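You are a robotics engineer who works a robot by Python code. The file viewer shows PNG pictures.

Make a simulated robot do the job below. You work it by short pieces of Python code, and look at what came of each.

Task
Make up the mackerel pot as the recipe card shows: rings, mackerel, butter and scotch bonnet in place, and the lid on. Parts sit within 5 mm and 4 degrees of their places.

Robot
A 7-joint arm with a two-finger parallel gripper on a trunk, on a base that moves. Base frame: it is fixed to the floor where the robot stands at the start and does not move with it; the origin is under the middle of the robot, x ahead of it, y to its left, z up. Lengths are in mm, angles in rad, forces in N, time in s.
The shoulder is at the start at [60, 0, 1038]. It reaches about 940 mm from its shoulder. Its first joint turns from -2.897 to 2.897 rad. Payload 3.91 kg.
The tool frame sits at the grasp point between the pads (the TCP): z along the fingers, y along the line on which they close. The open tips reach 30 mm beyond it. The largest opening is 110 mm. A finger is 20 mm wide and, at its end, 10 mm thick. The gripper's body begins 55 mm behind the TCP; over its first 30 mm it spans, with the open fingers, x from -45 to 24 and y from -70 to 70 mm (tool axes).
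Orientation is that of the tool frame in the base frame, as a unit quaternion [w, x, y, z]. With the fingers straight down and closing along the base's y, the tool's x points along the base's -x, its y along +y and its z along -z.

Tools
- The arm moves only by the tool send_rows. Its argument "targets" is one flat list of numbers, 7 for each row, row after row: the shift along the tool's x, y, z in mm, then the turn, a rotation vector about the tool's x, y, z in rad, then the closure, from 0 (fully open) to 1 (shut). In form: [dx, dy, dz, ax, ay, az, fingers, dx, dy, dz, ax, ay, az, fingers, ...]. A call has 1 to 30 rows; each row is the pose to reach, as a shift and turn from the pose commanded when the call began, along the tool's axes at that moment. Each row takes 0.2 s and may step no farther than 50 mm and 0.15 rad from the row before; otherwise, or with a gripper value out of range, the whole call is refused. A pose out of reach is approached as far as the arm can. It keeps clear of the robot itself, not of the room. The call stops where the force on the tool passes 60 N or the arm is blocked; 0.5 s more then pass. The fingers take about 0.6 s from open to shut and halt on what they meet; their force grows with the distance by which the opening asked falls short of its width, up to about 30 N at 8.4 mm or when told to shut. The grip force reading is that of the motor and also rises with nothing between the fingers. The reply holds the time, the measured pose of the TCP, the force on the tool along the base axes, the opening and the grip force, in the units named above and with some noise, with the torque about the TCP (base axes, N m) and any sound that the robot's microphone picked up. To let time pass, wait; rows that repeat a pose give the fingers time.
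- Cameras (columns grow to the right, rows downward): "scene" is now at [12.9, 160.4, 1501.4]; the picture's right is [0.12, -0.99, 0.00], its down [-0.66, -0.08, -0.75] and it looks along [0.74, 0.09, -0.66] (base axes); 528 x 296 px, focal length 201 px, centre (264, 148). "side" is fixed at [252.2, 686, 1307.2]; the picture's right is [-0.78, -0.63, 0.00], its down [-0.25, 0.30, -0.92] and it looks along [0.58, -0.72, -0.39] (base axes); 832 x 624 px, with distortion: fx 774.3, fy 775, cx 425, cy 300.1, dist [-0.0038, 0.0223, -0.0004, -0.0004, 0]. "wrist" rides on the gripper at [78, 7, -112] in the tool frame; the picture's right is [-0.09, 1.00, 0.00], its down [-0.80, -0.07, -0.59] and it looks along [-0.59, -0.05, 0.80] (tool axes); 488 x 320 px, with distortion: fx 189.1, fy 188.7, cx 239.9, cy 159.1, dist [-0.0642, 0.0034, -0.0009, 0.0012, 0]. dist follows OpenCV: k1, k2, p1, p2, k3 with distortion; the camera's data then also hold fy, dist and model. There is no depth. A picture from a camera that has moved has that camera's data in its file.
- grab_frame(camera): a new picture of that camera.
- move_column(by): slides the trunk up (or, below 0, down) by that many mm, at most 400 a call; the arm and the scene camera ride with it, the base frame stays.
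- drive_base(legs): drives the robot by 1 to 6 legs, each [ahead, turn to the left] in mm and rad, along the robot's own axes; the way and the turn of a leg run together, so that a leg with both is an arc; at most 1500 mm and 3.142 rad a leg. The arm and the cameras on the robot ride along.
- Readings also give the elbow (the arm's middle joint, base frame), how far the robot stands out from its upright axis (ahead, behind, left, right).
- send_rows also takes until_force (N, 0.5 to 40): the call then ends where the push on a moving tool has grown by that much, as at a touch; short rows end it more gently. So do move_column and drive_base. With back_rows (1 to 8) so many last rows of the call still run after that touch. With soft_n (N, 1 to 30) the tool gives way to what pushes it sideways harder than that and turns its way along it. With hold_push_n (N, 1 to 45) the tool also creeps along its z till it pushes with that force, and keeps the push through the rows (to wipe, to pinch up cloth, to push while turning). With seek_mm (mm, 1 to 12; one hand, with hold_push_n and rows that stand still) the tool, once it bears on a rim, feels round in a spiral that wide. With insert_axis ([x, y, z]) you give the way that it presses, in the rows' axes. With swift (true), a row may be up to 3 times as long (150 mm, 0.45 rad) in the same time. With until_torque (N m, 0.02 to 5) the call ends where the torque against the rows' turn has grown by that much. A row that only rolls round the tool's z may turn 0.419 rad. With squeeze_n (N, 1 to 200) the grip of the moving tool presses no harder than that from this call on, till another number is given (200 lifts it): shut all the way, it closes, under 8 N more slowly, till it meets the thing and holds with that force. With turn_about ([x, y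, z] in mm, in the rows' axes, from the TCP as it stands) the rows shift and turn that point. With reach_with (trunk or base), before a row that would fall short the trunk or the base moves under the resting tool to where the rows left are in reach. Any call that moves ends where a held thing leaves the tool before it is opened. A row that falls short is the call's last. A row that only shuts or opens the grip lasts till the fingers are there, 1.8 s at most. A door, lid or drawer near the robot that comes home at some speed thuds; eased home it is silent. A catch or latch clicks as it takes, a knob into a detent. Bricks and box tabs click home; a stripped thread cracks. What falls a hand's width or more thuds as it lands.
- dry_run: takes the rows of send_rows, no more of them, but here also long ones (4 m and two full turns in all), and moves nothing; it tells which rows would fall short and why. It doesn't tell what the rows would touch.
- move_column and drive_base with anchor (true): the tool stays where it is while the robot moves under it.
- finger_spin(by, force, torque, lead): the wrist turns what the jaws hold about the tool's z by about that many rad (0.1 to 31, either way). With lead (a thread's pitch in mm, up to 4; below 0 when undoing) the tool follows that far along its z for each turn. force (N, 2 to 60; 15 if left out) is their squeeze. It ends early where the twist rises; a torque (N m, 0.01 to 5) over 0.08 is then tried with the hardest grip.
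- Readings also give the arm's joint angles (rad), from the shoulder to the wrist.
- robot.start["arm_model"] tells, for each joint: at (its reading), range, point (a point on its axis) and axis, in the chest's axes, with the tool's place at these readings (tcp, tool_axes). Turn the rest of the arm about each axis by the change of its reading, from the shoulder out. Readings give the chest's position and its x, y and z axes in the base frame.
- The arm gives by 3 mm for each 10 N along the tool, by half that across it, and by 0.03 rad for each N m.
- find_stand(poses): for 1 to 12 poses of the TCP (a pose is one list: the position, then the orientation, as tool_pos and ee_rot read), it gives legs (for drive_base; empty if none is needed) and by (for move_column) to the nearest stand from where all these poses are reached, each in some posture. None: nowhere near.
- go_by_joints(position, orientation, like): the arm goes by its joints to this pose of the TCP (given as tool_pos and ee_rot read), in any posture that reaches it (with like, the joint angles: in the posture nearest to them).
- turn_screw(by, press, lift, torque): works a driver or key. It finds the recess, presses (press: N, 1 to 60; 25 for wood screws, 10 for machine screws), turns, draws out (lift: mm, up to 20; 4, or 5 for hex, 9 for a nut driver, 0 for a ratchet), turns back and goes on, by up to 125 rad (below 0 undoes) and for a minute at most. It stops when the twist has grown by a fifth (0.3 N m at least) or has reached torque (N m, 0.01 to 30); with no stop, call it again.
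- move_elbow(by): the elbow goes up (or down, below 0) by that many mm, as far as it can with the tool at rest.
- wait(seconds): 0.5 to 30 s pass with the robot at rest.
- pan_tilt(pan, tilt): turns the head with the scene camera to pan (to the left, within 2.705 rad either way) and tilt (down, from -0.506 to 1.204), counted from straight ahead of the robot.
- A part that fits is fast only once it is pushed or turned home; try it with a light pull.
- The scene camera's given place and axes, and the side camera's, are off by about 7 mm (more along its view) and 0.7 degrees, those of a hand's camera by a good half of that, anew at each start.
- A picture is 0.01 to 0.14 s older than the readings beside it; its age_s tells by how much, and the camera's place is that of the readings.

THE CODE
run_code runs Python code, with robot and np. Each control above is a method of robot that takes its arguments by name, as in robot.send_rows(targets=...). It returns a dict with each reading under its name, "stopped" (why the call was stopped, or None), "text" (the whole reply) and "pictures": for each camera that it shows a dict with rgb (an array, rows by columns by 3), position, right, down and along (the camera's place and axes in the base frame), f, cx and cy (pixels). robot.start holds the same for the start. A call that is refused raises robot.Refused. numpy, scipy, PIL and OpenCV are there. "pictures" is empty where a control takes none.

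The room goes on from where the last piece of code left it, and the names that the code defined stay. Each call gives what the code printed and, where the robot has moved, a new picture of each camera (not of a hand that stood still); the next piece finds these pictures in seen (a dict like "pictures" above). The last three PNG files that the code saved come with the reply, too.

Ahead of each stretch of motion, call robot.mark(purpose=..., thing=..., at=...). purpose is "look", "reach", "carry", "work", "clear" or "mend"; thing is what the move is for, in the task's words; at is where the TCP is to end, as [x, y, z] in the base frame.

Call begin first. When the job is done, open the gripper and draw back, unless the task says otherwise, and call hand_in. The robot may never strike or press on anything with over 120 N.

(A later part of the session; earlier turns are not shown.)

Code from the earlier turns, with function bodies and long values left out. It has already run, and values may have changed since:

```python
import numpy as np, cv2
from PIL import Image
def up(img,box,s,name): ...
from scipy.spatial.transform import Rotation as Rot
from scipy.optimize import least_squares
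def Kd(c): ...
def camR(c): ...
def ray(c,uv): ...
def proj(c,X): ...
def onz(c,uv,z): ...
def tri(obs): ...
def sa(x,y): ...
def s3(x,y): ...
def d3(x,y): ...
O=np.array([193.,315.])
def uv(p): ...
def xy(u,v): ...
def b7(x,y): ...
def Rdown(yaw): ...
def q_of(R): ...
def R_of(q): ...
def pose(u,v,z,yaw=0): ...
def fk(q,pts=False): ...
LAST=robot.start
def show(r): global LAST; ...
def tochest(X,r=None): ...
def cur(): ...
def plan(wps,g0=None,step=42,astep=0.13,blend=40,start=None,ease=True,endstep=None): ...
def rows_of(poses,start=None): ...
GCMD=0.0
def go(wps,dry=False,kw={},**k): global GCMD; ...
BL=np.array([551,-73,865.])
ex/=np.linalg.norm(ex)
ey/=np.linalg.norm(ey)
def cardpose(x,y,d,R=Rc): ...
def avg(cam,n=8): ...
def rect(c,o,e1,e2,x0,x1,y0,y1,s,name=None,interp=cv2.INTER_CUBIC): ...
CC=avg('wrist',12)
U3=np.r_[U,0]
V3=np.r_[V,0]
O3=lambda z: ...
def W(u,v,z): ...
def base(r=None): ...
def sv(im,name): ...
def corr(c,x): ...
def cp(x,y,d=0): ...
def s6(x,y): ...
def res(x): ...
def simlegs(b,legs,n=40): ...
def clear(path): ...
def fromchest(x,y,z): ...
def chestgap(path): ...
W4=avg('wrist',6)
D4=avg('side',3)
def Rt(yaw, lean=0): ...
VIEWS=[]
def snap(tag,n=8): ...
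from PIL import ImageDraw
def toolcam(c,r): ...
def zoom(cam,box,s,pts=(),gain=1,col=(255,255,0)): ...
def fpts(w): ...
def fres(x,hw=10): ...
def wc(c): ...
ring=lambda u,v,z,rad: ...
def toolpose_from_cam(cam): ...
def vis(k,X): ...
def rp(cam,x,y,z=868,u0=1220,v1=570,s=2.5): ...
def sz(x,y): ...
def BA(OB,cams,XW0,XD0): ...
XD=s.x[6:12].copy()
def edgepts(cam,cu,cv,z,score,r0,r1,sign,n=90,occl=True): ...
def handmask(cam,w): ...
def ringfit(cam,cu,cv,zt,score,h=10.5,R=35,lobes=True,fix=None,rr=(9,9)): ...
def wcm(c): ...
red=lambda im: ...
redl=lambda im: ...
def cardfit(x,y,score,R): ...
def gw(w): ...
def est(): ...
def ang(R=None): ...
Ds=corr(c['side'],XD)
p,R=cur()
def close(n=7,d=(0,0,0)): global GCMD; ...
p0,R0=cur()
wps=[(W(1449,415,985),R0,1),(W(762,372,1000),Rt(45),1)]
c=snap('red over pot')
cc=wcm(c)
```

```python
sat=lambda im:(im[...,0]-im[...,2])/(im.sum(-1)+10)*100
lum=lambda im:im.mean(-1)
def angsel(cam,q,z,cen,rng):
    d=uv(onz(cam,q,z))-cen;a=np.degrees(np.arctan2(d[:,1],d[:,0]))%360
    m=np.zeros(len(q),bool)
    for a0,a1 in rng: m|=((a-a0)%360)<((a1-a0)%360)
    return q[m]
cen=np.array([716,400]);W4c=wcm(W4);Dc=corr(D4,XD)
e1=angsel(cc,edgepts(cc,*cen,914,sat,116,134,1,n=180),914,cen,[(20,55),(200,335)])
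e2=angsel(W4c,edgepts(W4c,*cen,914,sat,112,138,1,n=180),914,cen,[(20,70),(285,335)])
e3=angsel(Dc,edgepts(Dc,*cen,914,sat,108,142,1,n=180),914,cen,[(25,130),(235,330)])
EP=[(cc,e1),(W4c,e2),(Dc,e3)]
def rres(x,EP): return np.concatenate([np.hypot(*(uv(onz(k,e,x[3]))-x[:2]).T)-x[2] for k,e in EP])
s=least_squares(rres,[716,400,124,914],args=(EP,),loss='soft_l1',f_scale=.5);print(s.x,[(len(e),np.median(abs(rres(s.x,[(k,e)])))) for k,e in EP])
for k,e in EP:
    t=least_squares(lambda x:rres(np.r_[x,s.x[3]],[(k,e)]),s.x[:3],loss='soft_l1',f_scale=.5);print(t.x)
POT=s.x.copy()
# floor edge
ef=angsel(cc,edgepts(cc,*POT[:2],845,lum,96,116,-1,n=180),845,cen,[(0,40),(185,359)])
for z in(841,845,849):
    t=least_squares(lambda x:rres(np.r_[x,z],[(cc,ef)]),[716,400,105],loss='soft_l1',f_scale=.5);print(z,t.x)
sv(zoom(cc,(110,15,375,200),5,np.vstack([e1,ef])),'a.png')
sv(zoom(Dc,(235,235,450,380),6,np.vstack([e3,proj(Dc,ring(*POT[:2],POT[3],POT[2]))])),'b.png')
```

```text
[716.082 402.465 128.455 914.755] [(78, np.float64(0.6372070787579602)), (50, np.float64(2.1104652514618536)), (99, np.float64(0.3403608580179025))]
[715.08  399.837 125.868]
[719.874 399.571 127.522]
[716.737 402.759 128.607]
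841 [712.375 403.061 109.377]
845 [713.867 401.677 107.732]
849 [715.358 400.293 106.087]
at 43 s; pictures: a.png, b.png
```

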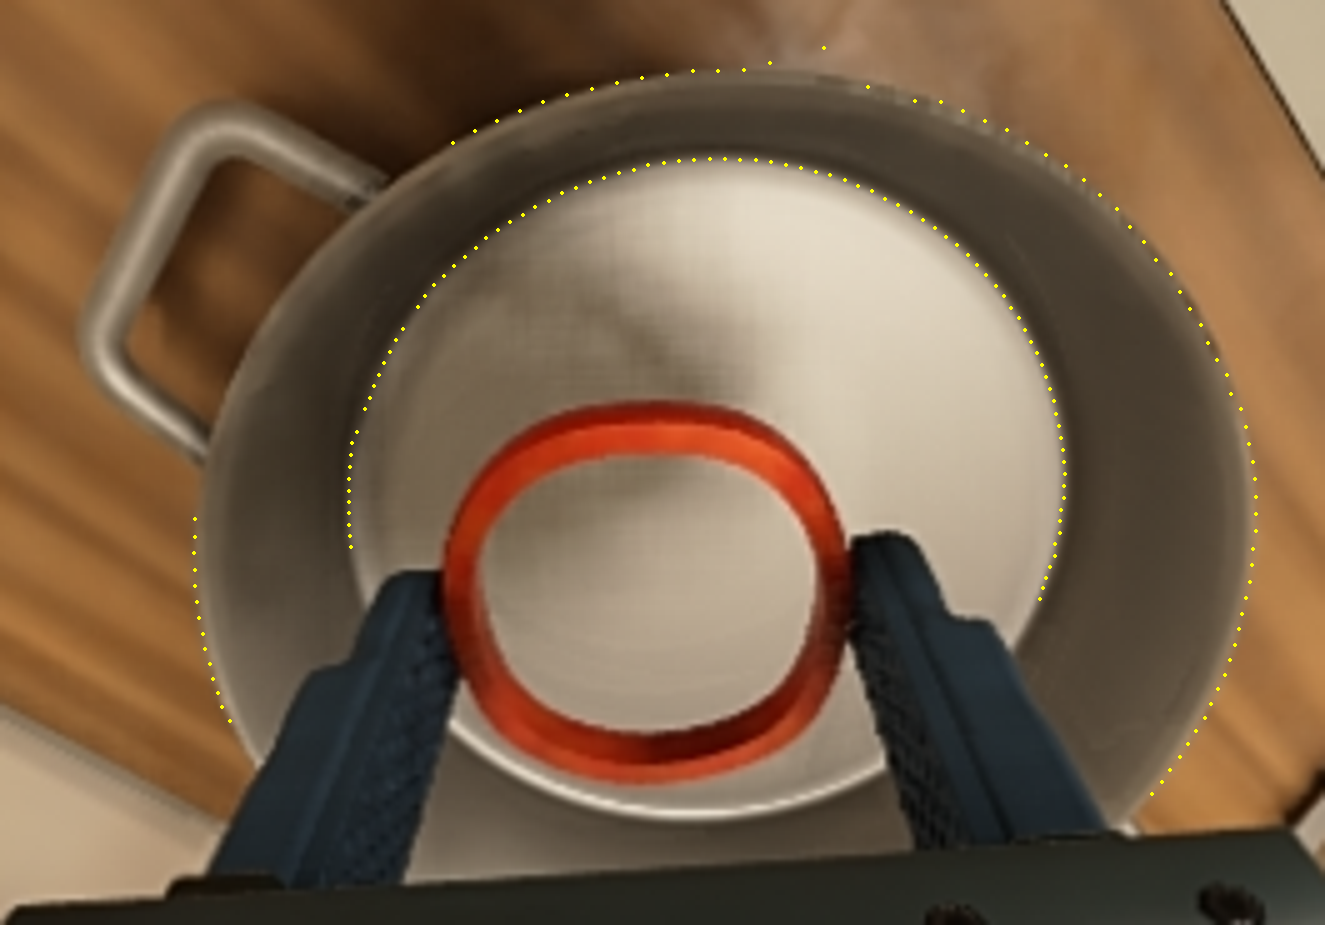

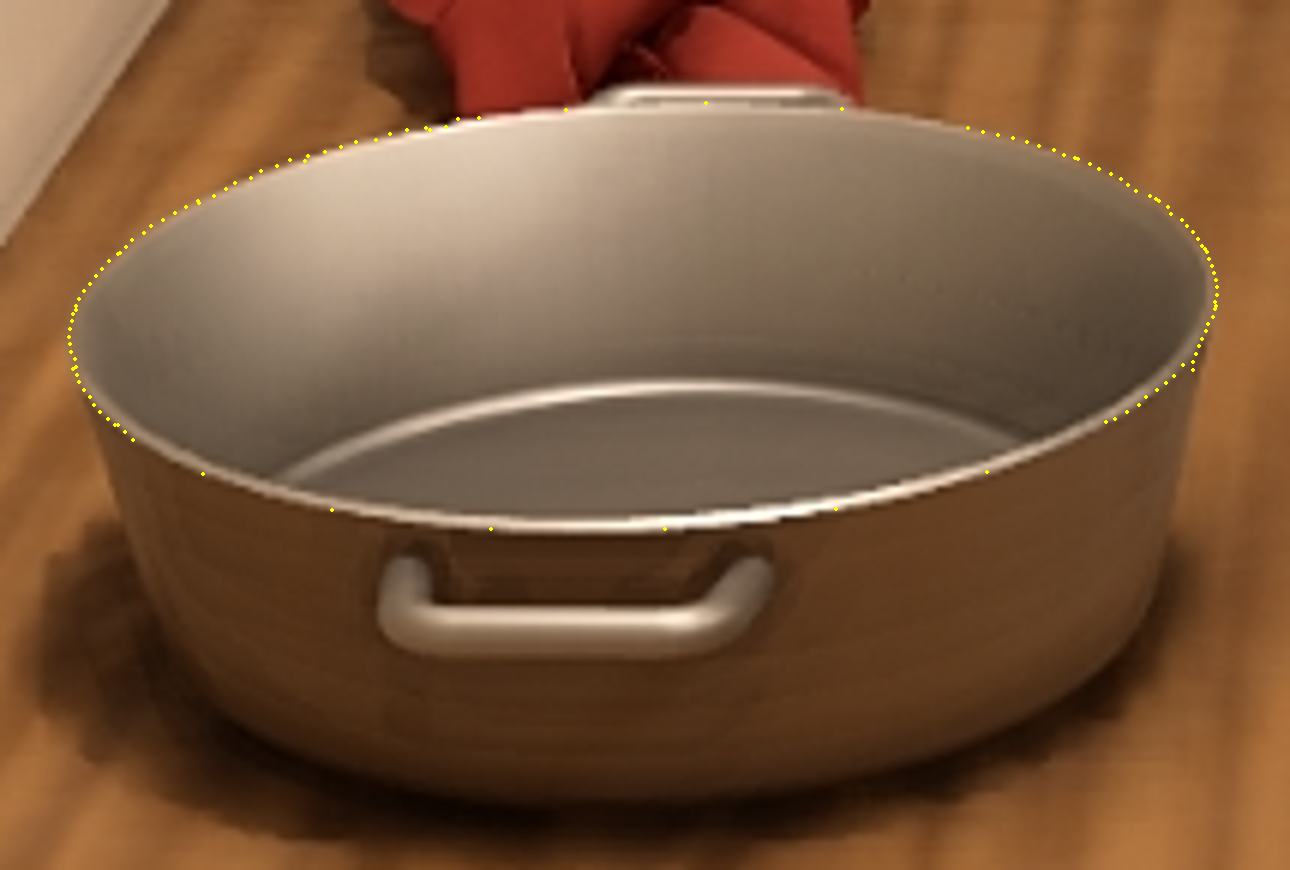

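```python
OVER1=cc;EP1=EP
def b6(x,y): return (235+x/6-.5,235+y/6-.5)
for z in(900,904):
    print(z,'side near',uv(onz(Dc,[b6(403,625),b6(735,627),b6(410,567),b6(752,570)],z)).ravel(),'far',uv(onz(Dc,[b6(622,95),b6(820,95)],z)).ravel())
sv(np.hstack([rect(k,O3(902),U3,V3,820,900,350,450,6) for k in (cc,W4c)]+[rect(Dc,O3(902),U3,V3,530,610,350,450,6)]),'a.png')
cs=corr(c['side'],XD);p,R=est()
sv(zoom(cs,(330,205,410,255),12,proj(cs,R.apply(fpts(66.7))+p),1.3),'b.png')
# card: lid outline, floor outline
im=rect(CC,BL,ex,ey,295,435,-10,120,9);from scipy.ndimage import map_coordinates
prof=[]
for t in np.radians(np.r_[np.arange(25,155,2),np.arange(205,320,2)]):
    rs=np.arange(350,480,1.);prof.append(map_coordinates(im.mean(-1),[694.5-rs*np.sin(t),610.3+rs*np.cos(t)],order=1))
prof=np.array(prof);print(np.c_[rs,prof.mean(0)][::3].round(0).T)
g=np.gradient(prof,axis=1)[:,85:];e=rs[85:][g.argmax(1)];t=np.radians(np.r_[np.arange(25,155,2),np.arange(205,320,2)])
print(np.linalg.lstsq(np.c_[np.ones(len(t)),np.cos(t),np.sin(t),np.cos(2*t),np.sin(2*t)],e,rcond=None)[0])
m=(im[...,0]-im[...,2]>95)[880:1030,540:690];yy,xx=np.nonzero(m);print('bonnet',xx.mean()+540,yy.mean()+880,np.sqrt(m.sum()/np.pi))
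m=(im.mean(-1)<60)[610:780,530:690];yy,xx=np.nonzero(m);print('knob',xx.mean()+530,yy.mean()+610,np.sqrt(m.sum()/np.pi))
```

```text
900 side near [575.243 436.552 574.004 370.041 602.438 439.503 600.606 369.097] far [893.26  430.215 892.615 378.103]
904 side near [566.995 434.932 565.768 369.079 593.921 437.853 592.107 368.145] far [881.864 428.657 881.226 377.061]
[[350. 353. 356. 359. 362. 365. 368. 371. 374. 377. 380. 383. 386. 389. 392. 395. 398. 401. 404. 407. 410. 413. 416. 419. 422. 425. 428. 431. 434.
  437. 440. 443. 446. 449. 452. 455. 458. 461. 464. 467. 470. 473. 476. 479.]
 [100. 100. 100. 100. 100. 100. 101. 101. 101. 101.  99.  96.  90.  86.  82.  82.  83.  84.  84.  81.  72.  61.  57.  61.  69.  74.  72.  68.  64.
   63.  62.  61.  59.  60.  73.  99. 132. 159. 172. 175. 174. 172. 164. 157.]]
[456.276   0.097  -0.177  -0.634   1.489]
bonnet 612.9488238238239 954.148023023023 50.43741280419581
knob 610.2777941176471 693.8806617647059 65.79524642479541
at 43 s; pictures: a.png, b.png
```

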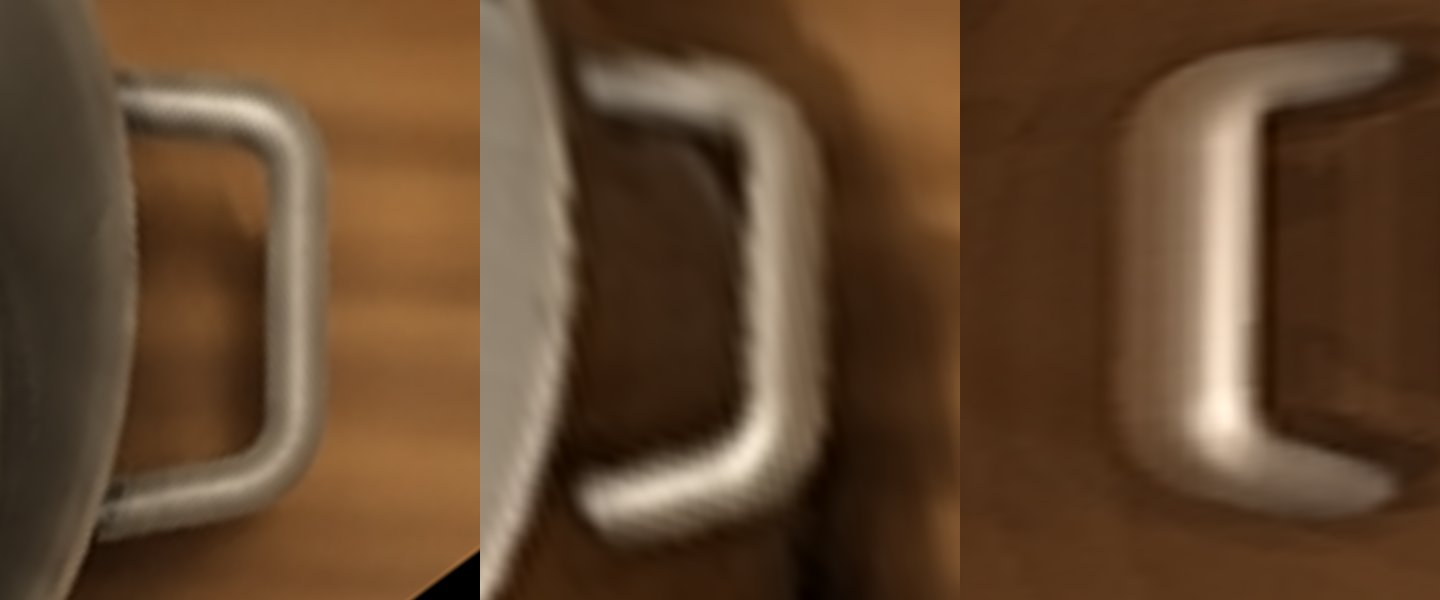

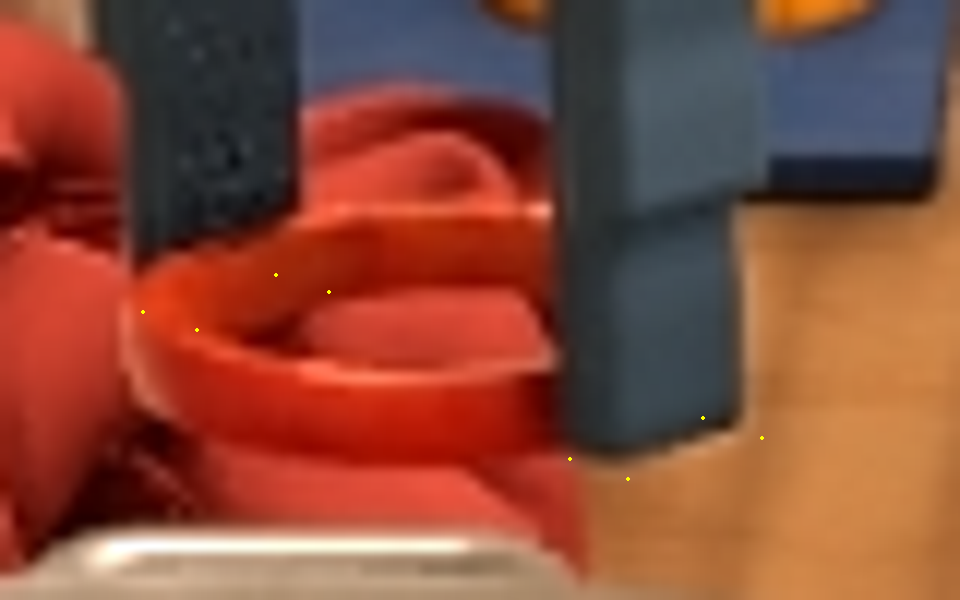

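```python
PC=np.array([715.0,400.7]);PYAW=0.0
def place(name):
    d=dict(red=(57,-30),yellow=(57,210),white=(57,90),butter=(0,0),bonnet=(74.3,-89.6))[name]
    a=np.radians(d[1]+PYAW);return PC+d[0]*np.array([np.cos(a),np.sin(a)])
p,R=est()
xr,_=ringfit(cc,*uv(p),p[2]-23.3,lambda im:im[...,0]-im[...,1]);off=xr[:2]-uv(p);print('offset',off,ang(R))
t=place('red')-off
r=go([(W(*t,893),Rt(45),1)],step=30)
c=snap('red low');cc=wcm(c);p,R=est();print(uv(p),p[2],ang(R))
xr,_=ringfit(cc,*uv(p),p[2]-23.3,lambda im:im[...,0]-im[...,1])
Image.fromarray(c['rgb']).resize((488*3,320*3),Image.BICUBIC).save('b.png')
```

```text
centre [760.834 372.28 ] R 33.99 lobe 0.45 at -1.1 deg wall 4.11  rms 0.32 n 137
offset [-0.403  0.721] {'yaw': np.float64(44.89), 'lean': np.float64(-0.13), 'roll': np.float64(-0.03)}
t 44.5 stopped None | tcp [957.9 -55.3 892.6] uv [763.487 373.205] | F [-0.3, 0.2, 0.1] w 66.7 gf 5.7
   base uv [1068.368 -247.32 ] head rel u 1.5735 chest [663.2, -680.7, 1159.9] [1073.607 -244.694] out [675.0, 257.0, 363.0, 258.0] q [-0.654, 1.098, -0.278, 1.229, 0.328, 0.86, -0.48] elbow [807.8, -300.4, 1301.3] snd []
[764.021 372.763] 891.9140125672261 {'yaw': np.float64(45.32), 'lean': np.float64(-0.26), 'roll': np.float64(0.05)}
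centre [762.382 373.902] R 33.02 lobe 0.58 at -6.4 deg wall 2.13  rms 0.60 n 138
at 45 s; pictures: scene, wrist, side, b.png
```

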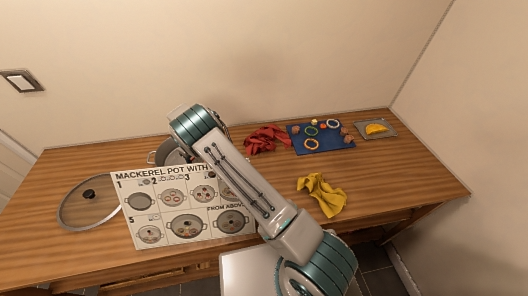

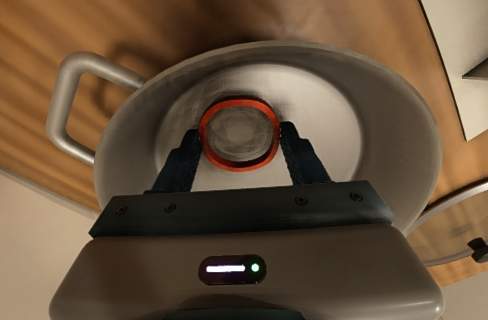

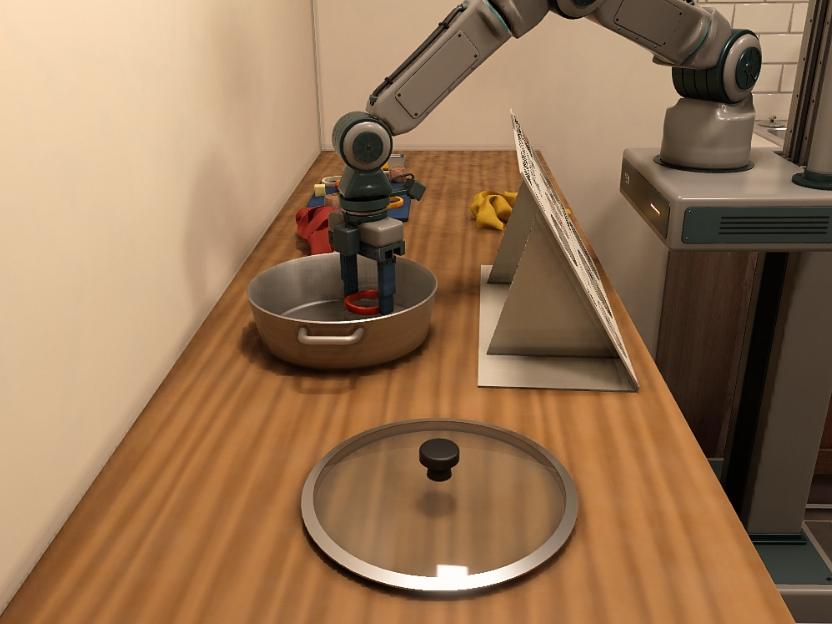

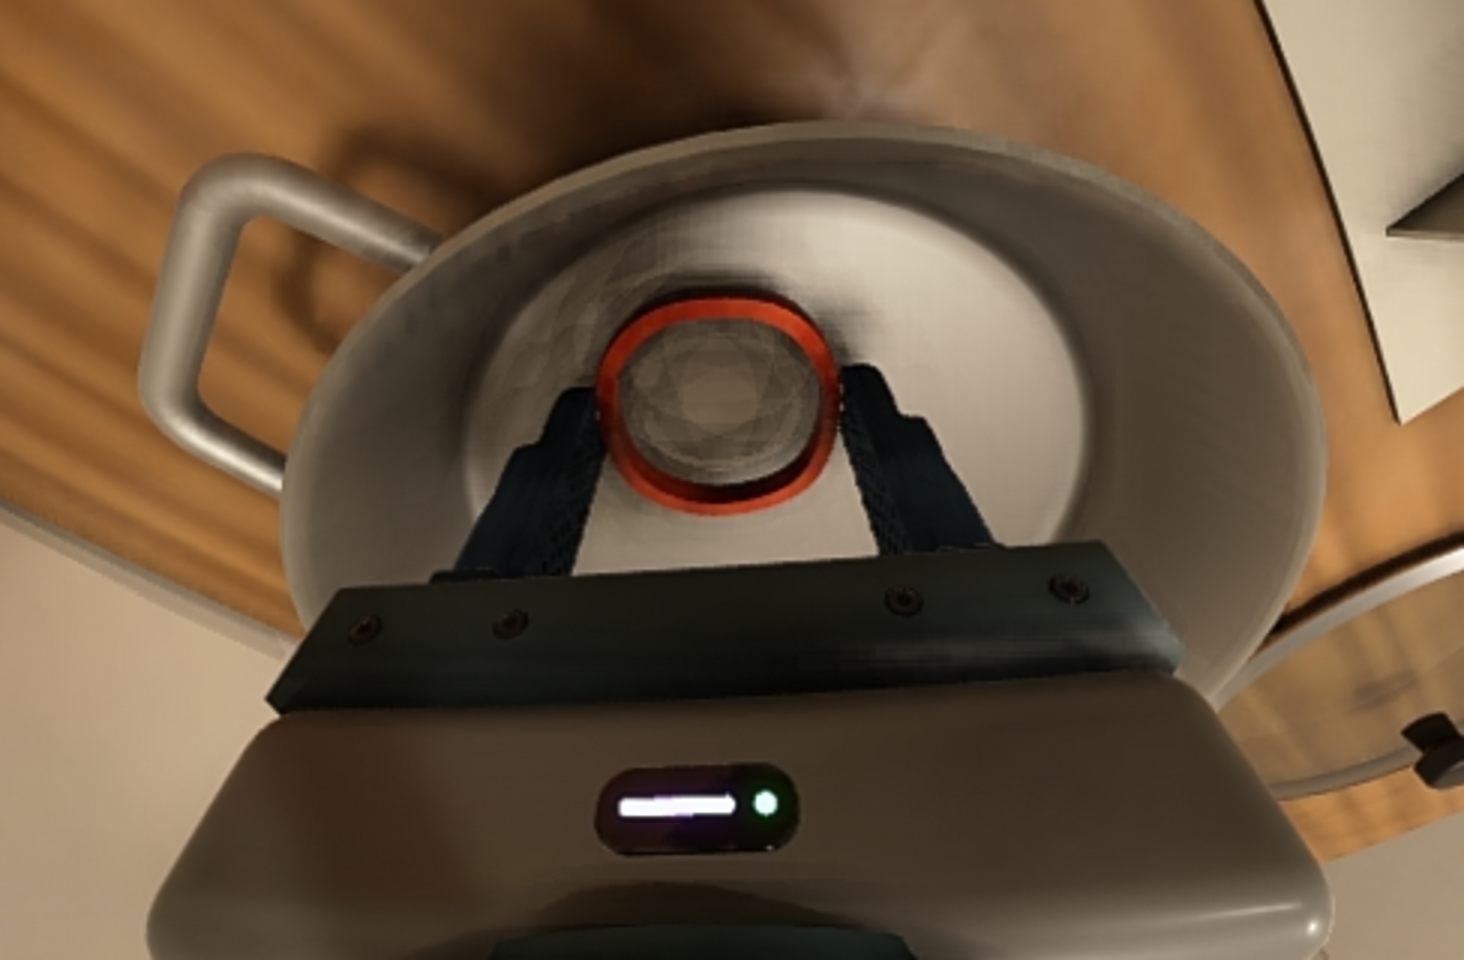

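```python
LOW1=cc
e4=angsel(cc,edgepts(cc,*PC,912,sat,120,134,1,n=180),912,PC,[(20,50),(200,335)])
f4=angsel(cc,edgepts(cc,*PC,847,lum,96,116,-1,n=180),847,PC,[(0,15),(185,359)])
EP=[(OVER1,e1),(cc,e4)]
s=least_squares(rres,[716,400,124,914],args=(EP,),loss='soft_l1',f_scale=.3);print('rim',s.x,[(len(e),np.median(abs(rres(s.x,[(k,e)])))) for k,e in EP])
for k,e in EP: print(least_squares(lambda x:rres(np.r_[x,s.x[3]],[(k,e)]),s.x[:3],loss='soft_l1',f_scale=.3).x)
EF=[(OVER1,ef),(cc,f4)]
s2=least_squares(rres,[716,400,107,846],args=(EF,),loss='soft_l1',f_scale=.3);print('floor',s2.x,[(len(e),np.median(abs(rres(s2.x,[(k,e)])))) for k,e in EF])
for k,e in EF: print(least_squares(lambda x:rres(np.r_[x,s2.x[3]],[(k,e)]),s2.x[:3],loss='soft_l1',f_scale=.3).x)
sv(zoom(cc,(80,25,460,245),4,np.vstack([e4,f4])),'a.png')
sv(np.hstack([rect(k,O3(900),U3,V3,820,900,350,450,6) for k in (OVER1,cc)]),'b.png')
```

```text
rim [713.476 401.448 127.639 912.148] [(78, np.float64(0.343748327088953)), (55, np.float64(0.26144879425467593))]
[713.764 401.003 127.574]
[713.021 403.576 129.334]
floor [712.631 403.087 108.916 842.458] [(92, np.float64(0.36045627758625187)), (75, np.float64(0.2613775659543194))]
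[712.932 402.499 108.74 ]
[712.392 403.483 109.021]
at 45 s; pictures: a.png, b.png
```

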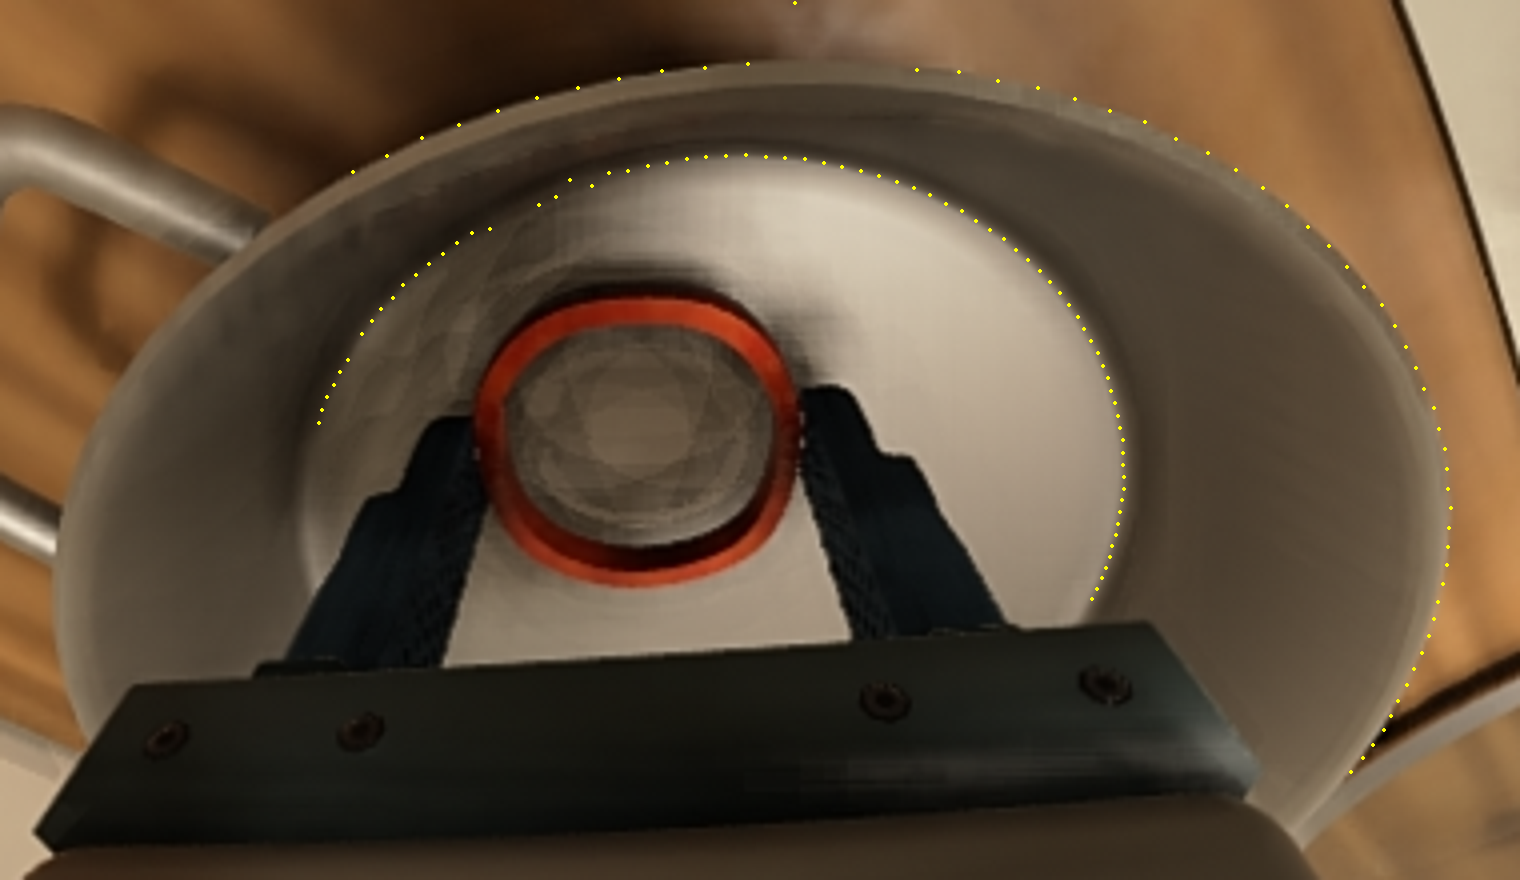

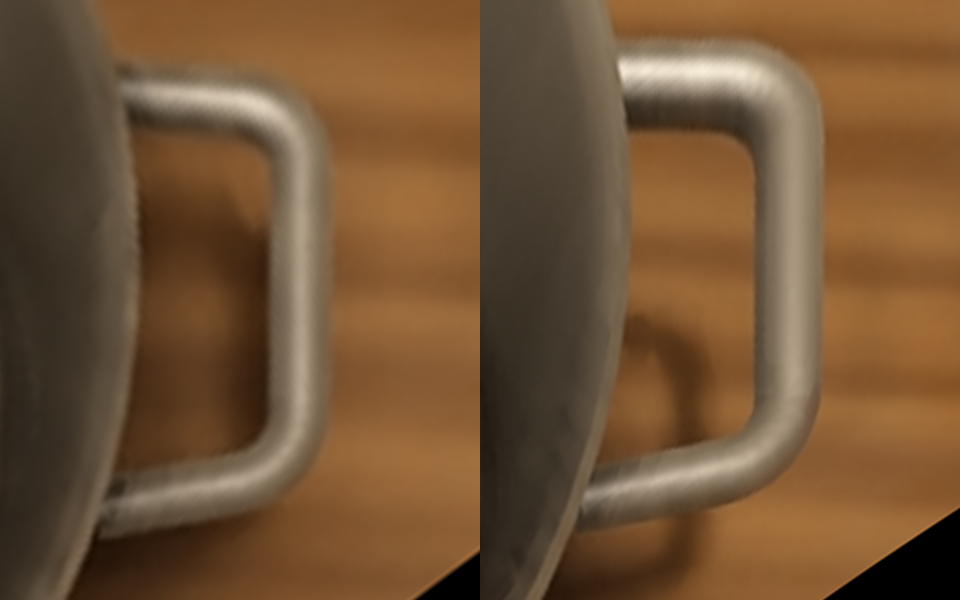

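```python
PC=np.array([713.7,401.6]);PYAW=-0.4
def rel(d_world_list,R2=None,g=None,**kw):
    """rows as world shifts from the commanded pose"""
    global GCMD
    p,R=est();g=GCMD if g is None else g;rows=[];n=len(d_world_list)
    rv=np.zeros(3) if R2 is None else (R.inv()*R2).as_rotvec()
    for i,d in enumerate(d_world_list): rows+=[*R.inv().apply(d),*(rv*min(1,(i+1)/max(1,n//3))),g]
    r=show(robot.send_rows(targets=[float(x) for x in rows],**kw));GCMD=g;return r
def setdown(tuv,zc,R2=None,over=4,f=2.0):
    p,R=est();d=W(*tuv,zc)-p;zs=[]
    z=0
    while z>d[2]-over+1e-6:
        z=max(z-(4.5 if z>d[2]+7 else 1.6),d[2]-over);zs.append(z)
    return rel([np.r_[d[:2]*min(1,(i+1)/2),z] for i,z in enumerate(zs)],R2,until_force=f)
r=setdown(place('red')-[-0.5,0.7],877.5,Rt(44.8),over=5)
print(r['text'][:200]);p,R=est();print(uv(p),p[2],ang(R))
```

```text
t 46.8 stopped stopped in row 9: the force on the tool changed by as much as was asked; the commanded pose now lies on the row's line, as far along as the tool got | tcp [956.8 -57.9 875.8] uv [764.853 370.735] | F [-1.1, -0.7, 1.5] w 66.7 gf 6.4
   base uv [1068.368 -247.32 ] head rel u 1.5735 chest [663.2, -680.9, 1159.9] [1073.764 -244.817] out [674.0, 257.0, 363.0, 258.0] q [-0.649, 1.124, -0.267, 1.227, 0.335, 0.831, -0.476] elbow [806.8, -300.2, 1288.5] snd []
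time: 46.8
tool_pos: [956.8, -57.9, 875.8]
ee_rot: [0.0, -0.662, 0.749, 0.003]
contact_force: [-1.1, -0.7, 1.5]
moment: [-0.04, 0.0, -0.04]
gripper_width: 66.7
gripper_force: 6.4
joint angles: [-0.649
[764.599 371.488] 875.6510826343041 {'yaw': np.float64(44.83), 'lean': np.float64(0.2), 'roll': np.float64(-0.27)}
at 47 s; pictures: scene, wrist, side
```

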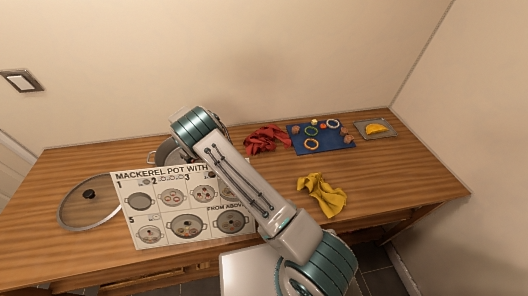

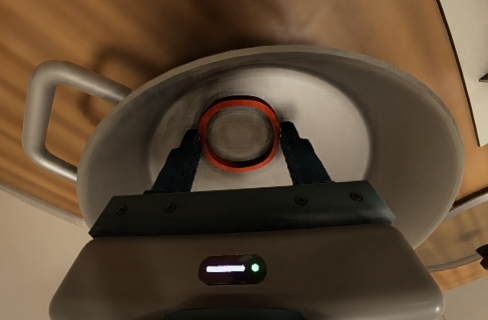

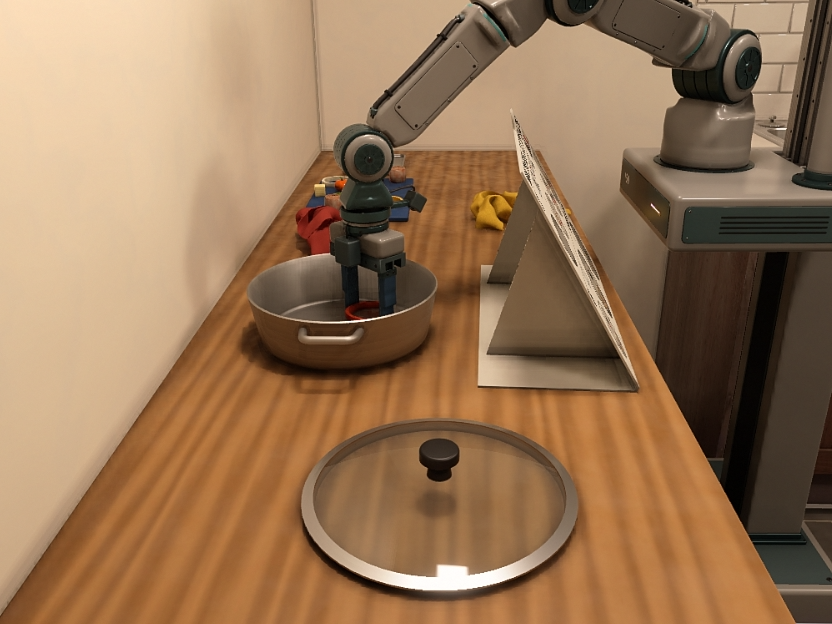

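```python
ZF=842.5;ZR=912.3;RR=127.7;RF=108.8
def potfit(cc,verbose=True):
    e=edgepts(cc,*PC,ZR,sat,122,133,1,n=240);f=edgepts(cc,*PC,ZF,lum,104,114,-1,n=240)
    out=[]
    for q,z,R in((e,ZR,RR),(f,ZF,RF)):
        s=least_squares(lambda x:np.hypot(*(uv(onz(cc,q,z))-x).T)-R,PC,loss='cauchy',f_scale=.5);out.append(s.x)
        if verbose: print('pot z',z,s.x,'n',len(q),'med',np.median(abs(s.fun)).round(2))
    return out
def overlay(cc,name,z=None,s=4,extra=None,half=140):
    z=ZF+10 if z is None else z
    im=Image.fromarray(np.clip(rect(cc,O3(z),U3,V3,PC[0]-half,PC[0]+half,PC[1]-half,PC[1]+half,s)*1.3,0,255).astype(np.uint8));d=ImageDraw.Draw(im)
    def dots(Pw,col):
        for p in uv(onz(cc,proj(cc,Pw),z)):
            x,y=(p[0]-PC[0]+half)*s,(PC[1]+half-p[1])*s;d.ellipse([x-1.5,y-1.5,x+1.5,y+1.5],fill=col)
    t=np.linspace(0,2*np.pi,72,endpoint=False)
    circ=lambda c,a,b,z:np.array([W(c[0]+a*np.cos(k),c[1]+b*np.sin(k),z) for k in t])
    dots(circ(PC,RR,RR,ZR),'cyan');dots(circ(PC,RF,RF,ZF),'cyan')
    for n in('red','yellow','white'): dots(circ(place(n),32,32,ZF+10.3)[::2],'lime')
    if extra is not None: dots(extra,'magenta')
    if name: im.save(name)
    return np.array(im)
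c=snap('red down');cc=wcm(c);potfit(cc);overlay(cc,'a.png');print(place('red'))
```

```text
pot z 912.3 [714.599 401.041] n 97 med 0.15
pot z 842.5 [713.473 402.42 ] n 103 med 0.15
[762.863 372.756]
at 47 s; pictures: a.png
```

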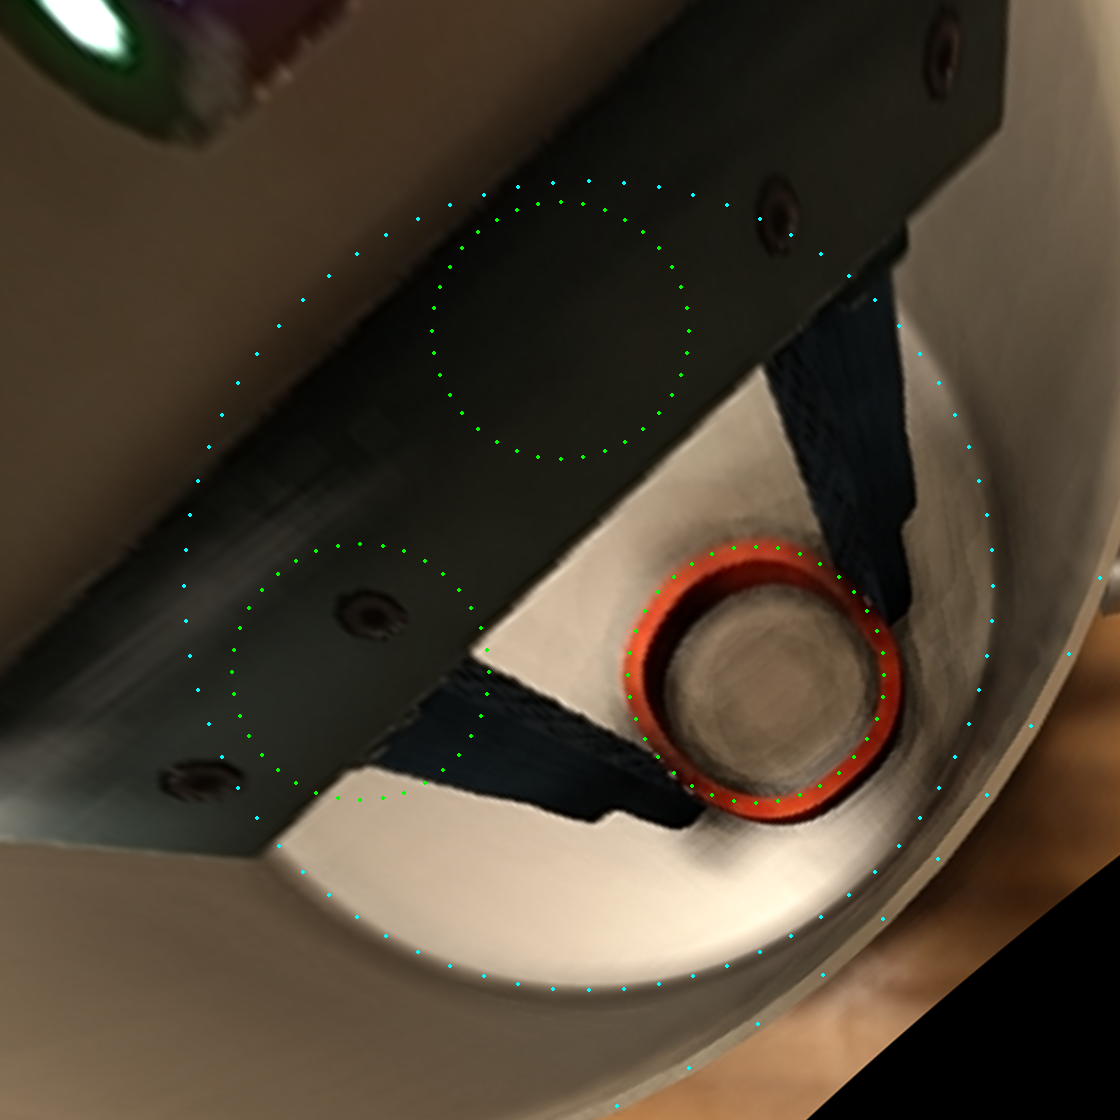

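```python
yel=lambda im:im[...,0]-im[...,2]
for k in VIEWS[:3]: ringfit(wcm(k),1330,384,859.5,yel)
def release_go(w,wps,thing,nxt,at,**k):
    """open in place, then flow on along wps"""
    global GCMD
    p,R=est()
    robot.mark(purpose='clear',thing=thing,at=[float(x) for x in wps[0][0]])
    r=show(robot.send_rows(targets=[0,0,0,0,0,0,gw(w)]));GCMD=gw(w)
    robot.mark(purpose='reach',thing=nxt,at=[float(x) for x in at])
    return go(wps,**k)
p,R=est()
r=release_go(80,[(np.r_[p[:2],990],R,gw(80)),(W(1250,384,985),Rt(-35),gw(84)),(W(1330,384,940),Rt(-45),gw(84))],'red ring','yellow ring',W(1330,384,882),blend=50)
c=snap('pre yellow');cc=wcm(c)
xy_,pts=ringfit(cc,1330,384,859.5,yel)
rect(cc,O3(859.5),U3,V3,1220,1580,310,570,3.5,'a.png');
```

```text
centre [1329.063  383.388] R 34.62 lobe 0.62 at -1.6 deg wall 4.26  rms 0.36 n 83
centre [1327.808  383.821] R 33.56 lobe 0.28 at -0.7 deg wall 3.19  rms 0.76 n 72
centre [1328.623  385.436] R 32.74 lobe 0.51 at -4.7 deg wall 3.25  rms 0.59 n 69
t 47.4 stopped None | tcp [956.7 -57.7 875.5] uv [764.634 370.78 ] | F [0.6, 1.2, -0.4] w 79.7 gf 0.1
   base uv [1068.368 -247.32 ] head rel u 1.5735 chest [663.2, -680.8, 1159.9] [1073.685 -244.755] out [674.0, 257.0, 363.0, 258.0] q [-0.649, 1.126, -0.269, 1.225, 0.335, 0.831, -0.476] elbow [806.8, -300.2, 1288.5] snd []
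t 51.3 stopped None | tcp [1315.7 -494.6  943.1] uv [1329.966  383.534] | F [-0.1, 0.2, 0.3] w 83.9 gf 0.1
   base uv [1068.368 -247.32 ] head rel u 1.5735 chest [663.5, -680.8, 1159.7] [1073.871 -244.519] out [685.0, 257.0, 258.0, 317.0] q [0.087, 1.047, -0.602, 1.321, 0.642, 0.962, -0.026] elbow [1009.9, -471.7, 1322.8] snd []
centre [1329.928  382.552] R 34.68 lobe 0.64 at -4.0 deg wall 4.62  rms 0.28 n 180
at 51 s; pictures: scene, wrist, side, a.png
```

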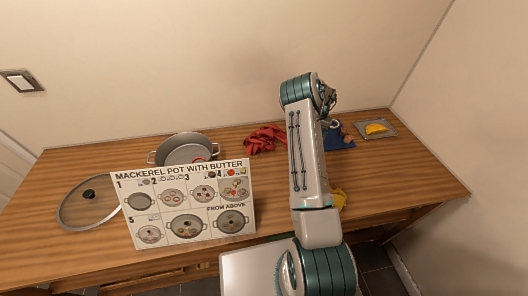

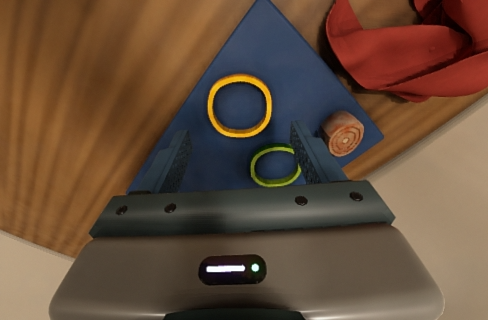

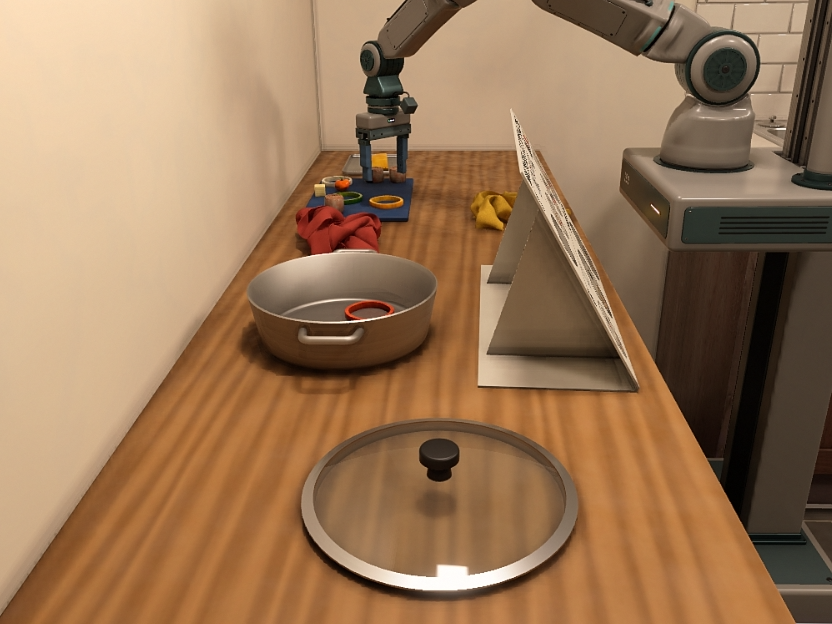

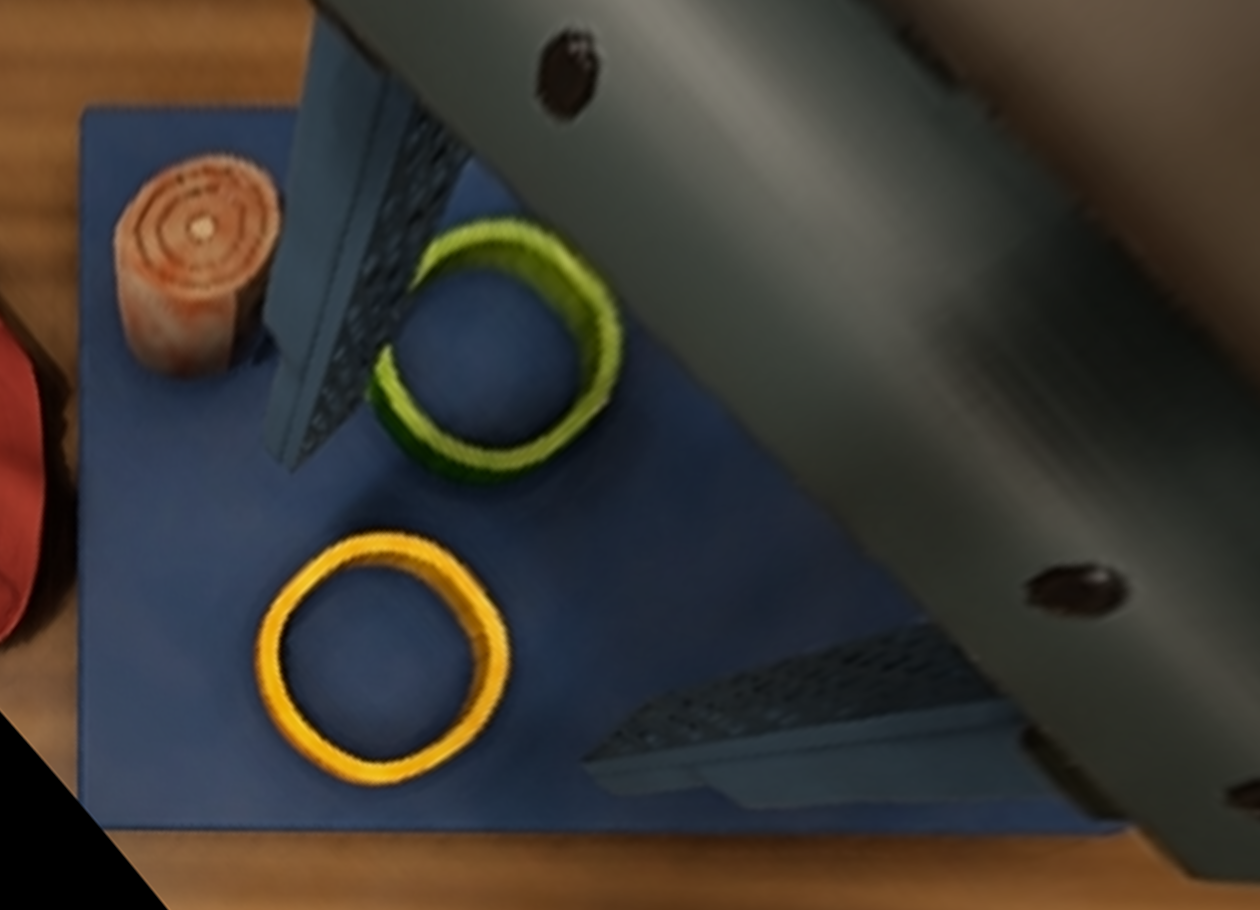

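```python
def go(wps,dry=False,kw={},**k):
    global GCMD
    st=est();poses=plan(wps,start=st,**k)
    if dry:
        r=robot.dry_run(targets=rows_of(poses[:30] if len(poses)<=30 else poses[::2]+[poses[-1]],st));print(len(poses),'rows:',r['text']);return r
    while poses:
        r=show(robot.send_rows(targets=rows_of(poses[:30],st),**kw));GCMD=poses[:30][-1][2];poses=poses[30:]
        if r['stopped']: print(r['text']);break
        st=est()
    return r
r=go([(W(1329.6,382.8,882.5),Rt(-48.5),gw(84))],step=25)
p,R=est();print(uv(p),p[2],ang(R))
if not r['stopped'] and abs(p[2]-882.5)<2.5:
    r=close(7)
    c=snap('held yellow');cc=wcm(c);p,R=est()
    xy_,pts=ringfit(cc,1330,383,859.5,yel);print(uv(p),p[2],ang(R))
    HY=(R.inv().apply(W(*xy_[:2],859.5)-p));print('in hand',HY)
```

```text
t 52.6 stopped None | tcp [1314.7 -493.7  881.7] uv [1328.641  383.302] | F [-0.2, -0.1, 0.1] w 83.9 gf 0.0
   base uv [1068.368 -247.32 ] head rel u 1.5735 chest [663.3, -680.9, 1160.4] [1073.826 -244.738] out [684.0, 257.0, 258.0, 317.0] q [0.098, 1.152, -0.583, 1.307, 0.705, 0.888, -0.002] elbow [1022.1, -465.6, 1285.6] snd []
[1328.355  383.004] 880.9526862786722 {'yaw': np.float64(-48.35), 'lean': np.float64(-0.0), 'roll': np.float64(0.01)}
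t 54.2 stopped None | tcp [1314.7 -493.6  881.9] uv [1328.562  383.364] | F [-1.1, 0.7, 0.9] w 67.5 gf 4.4
   base uv [1068.368 -247.32 ] head rel u 1.5735 chest [663.3, -681.0, 1160.4] [1073.905 -244.8  ] out [684.0, 257.0, 258.0, 317.0] q [0.098, 1.152, -0.583, 1.306, 0.705, 0.89, -0.002] elbow [1022.1, -465.6, 1285.6] snd []
centre [1328.865  383.388] R 34.11 lobe 0.51 at -2.4 deg wall 4.58  rms 0.21 n 141
[1328.28   383.092] 881.1321153885433 {'yaw': np.float64(-48.36), 'lean': np.float64(-0.02), 'roll': np.float64(0.0)}
in hand [-0.64  -0.167 21.632]
at 54 s; pictures: scene, wrist, side
```

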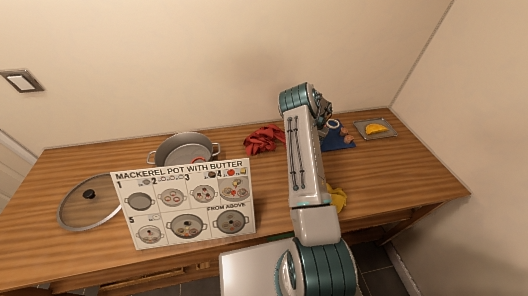

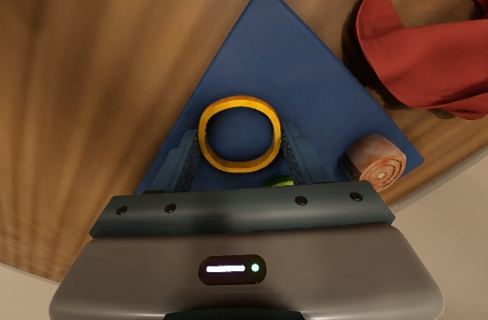

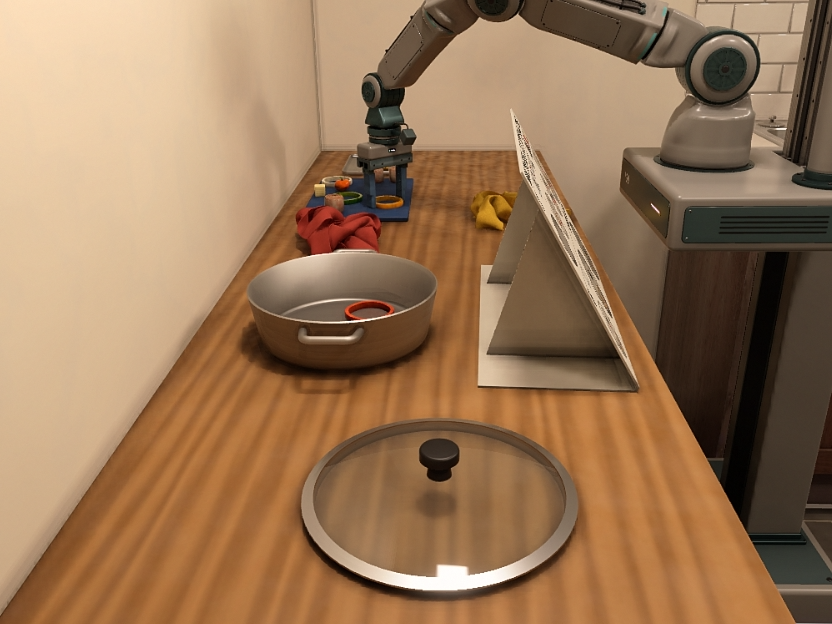

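```python
Rp=Rt(-46);tY=place('yellow')-uv(np.r_[O,0]+Rp.apply(HY))
print(tY)
robot.mark(purpose='carry',thing='yellow ring',at=[float(x) for x in W(*tY,874)])
p,R=est()
wps=[(np.r_[p[:2],990],R,1),(W(*tY,990),Rp,1),(W(*tY,890),Rp,1)]
go(wps,dry=True)
r=go(wps,blend=50)
c=snap('yellow low');cc=wcm(c);potfit(cc);overlay(cc,'a.png');p,R=est();print(uv(p),p[2],ang(R))
ringfit(cc,*uv(p),p[2]-21.6,yel);
```

```text
[663.562 373.121]
23 rows: every row is in reach
t 59.4 stopped None | tcp [895.7  22.3 888.9] uv [664.041 372.17 ] | F [0.7, 0.8, 0.4] w 66.4 gf 6.1
   base uv [1068.447 -247.382] head rel u 1.5735 chest [662.4, -680.3, 1157.1] [1072.798 -245.076] out [676.0, 257.0, 493.0, 258.0] q [-0.867, 1.314, -0.614, 0.88, 0.672, 1.105, 1.157] elbow [745.8, -269.4, 1223.6] snd []
pot z 912.3 [714.664 401.258] n 102 med 0.21
pot z 842.5 [716.087 401.911] n 124 med 0.12
[664.147 371.923] 888.1794640305802 {'yaw': np.float64(-46.1), 'lean': np.float64(0.17), 'roll': np.float64(-0.13)}
centre [665.041 372.641] R 33.10 lobe 0.52 at 1.5 deg wall 3.38  rms 0.61 n 132
at 59 s; pictures: scene, wrist, side, a.png
```

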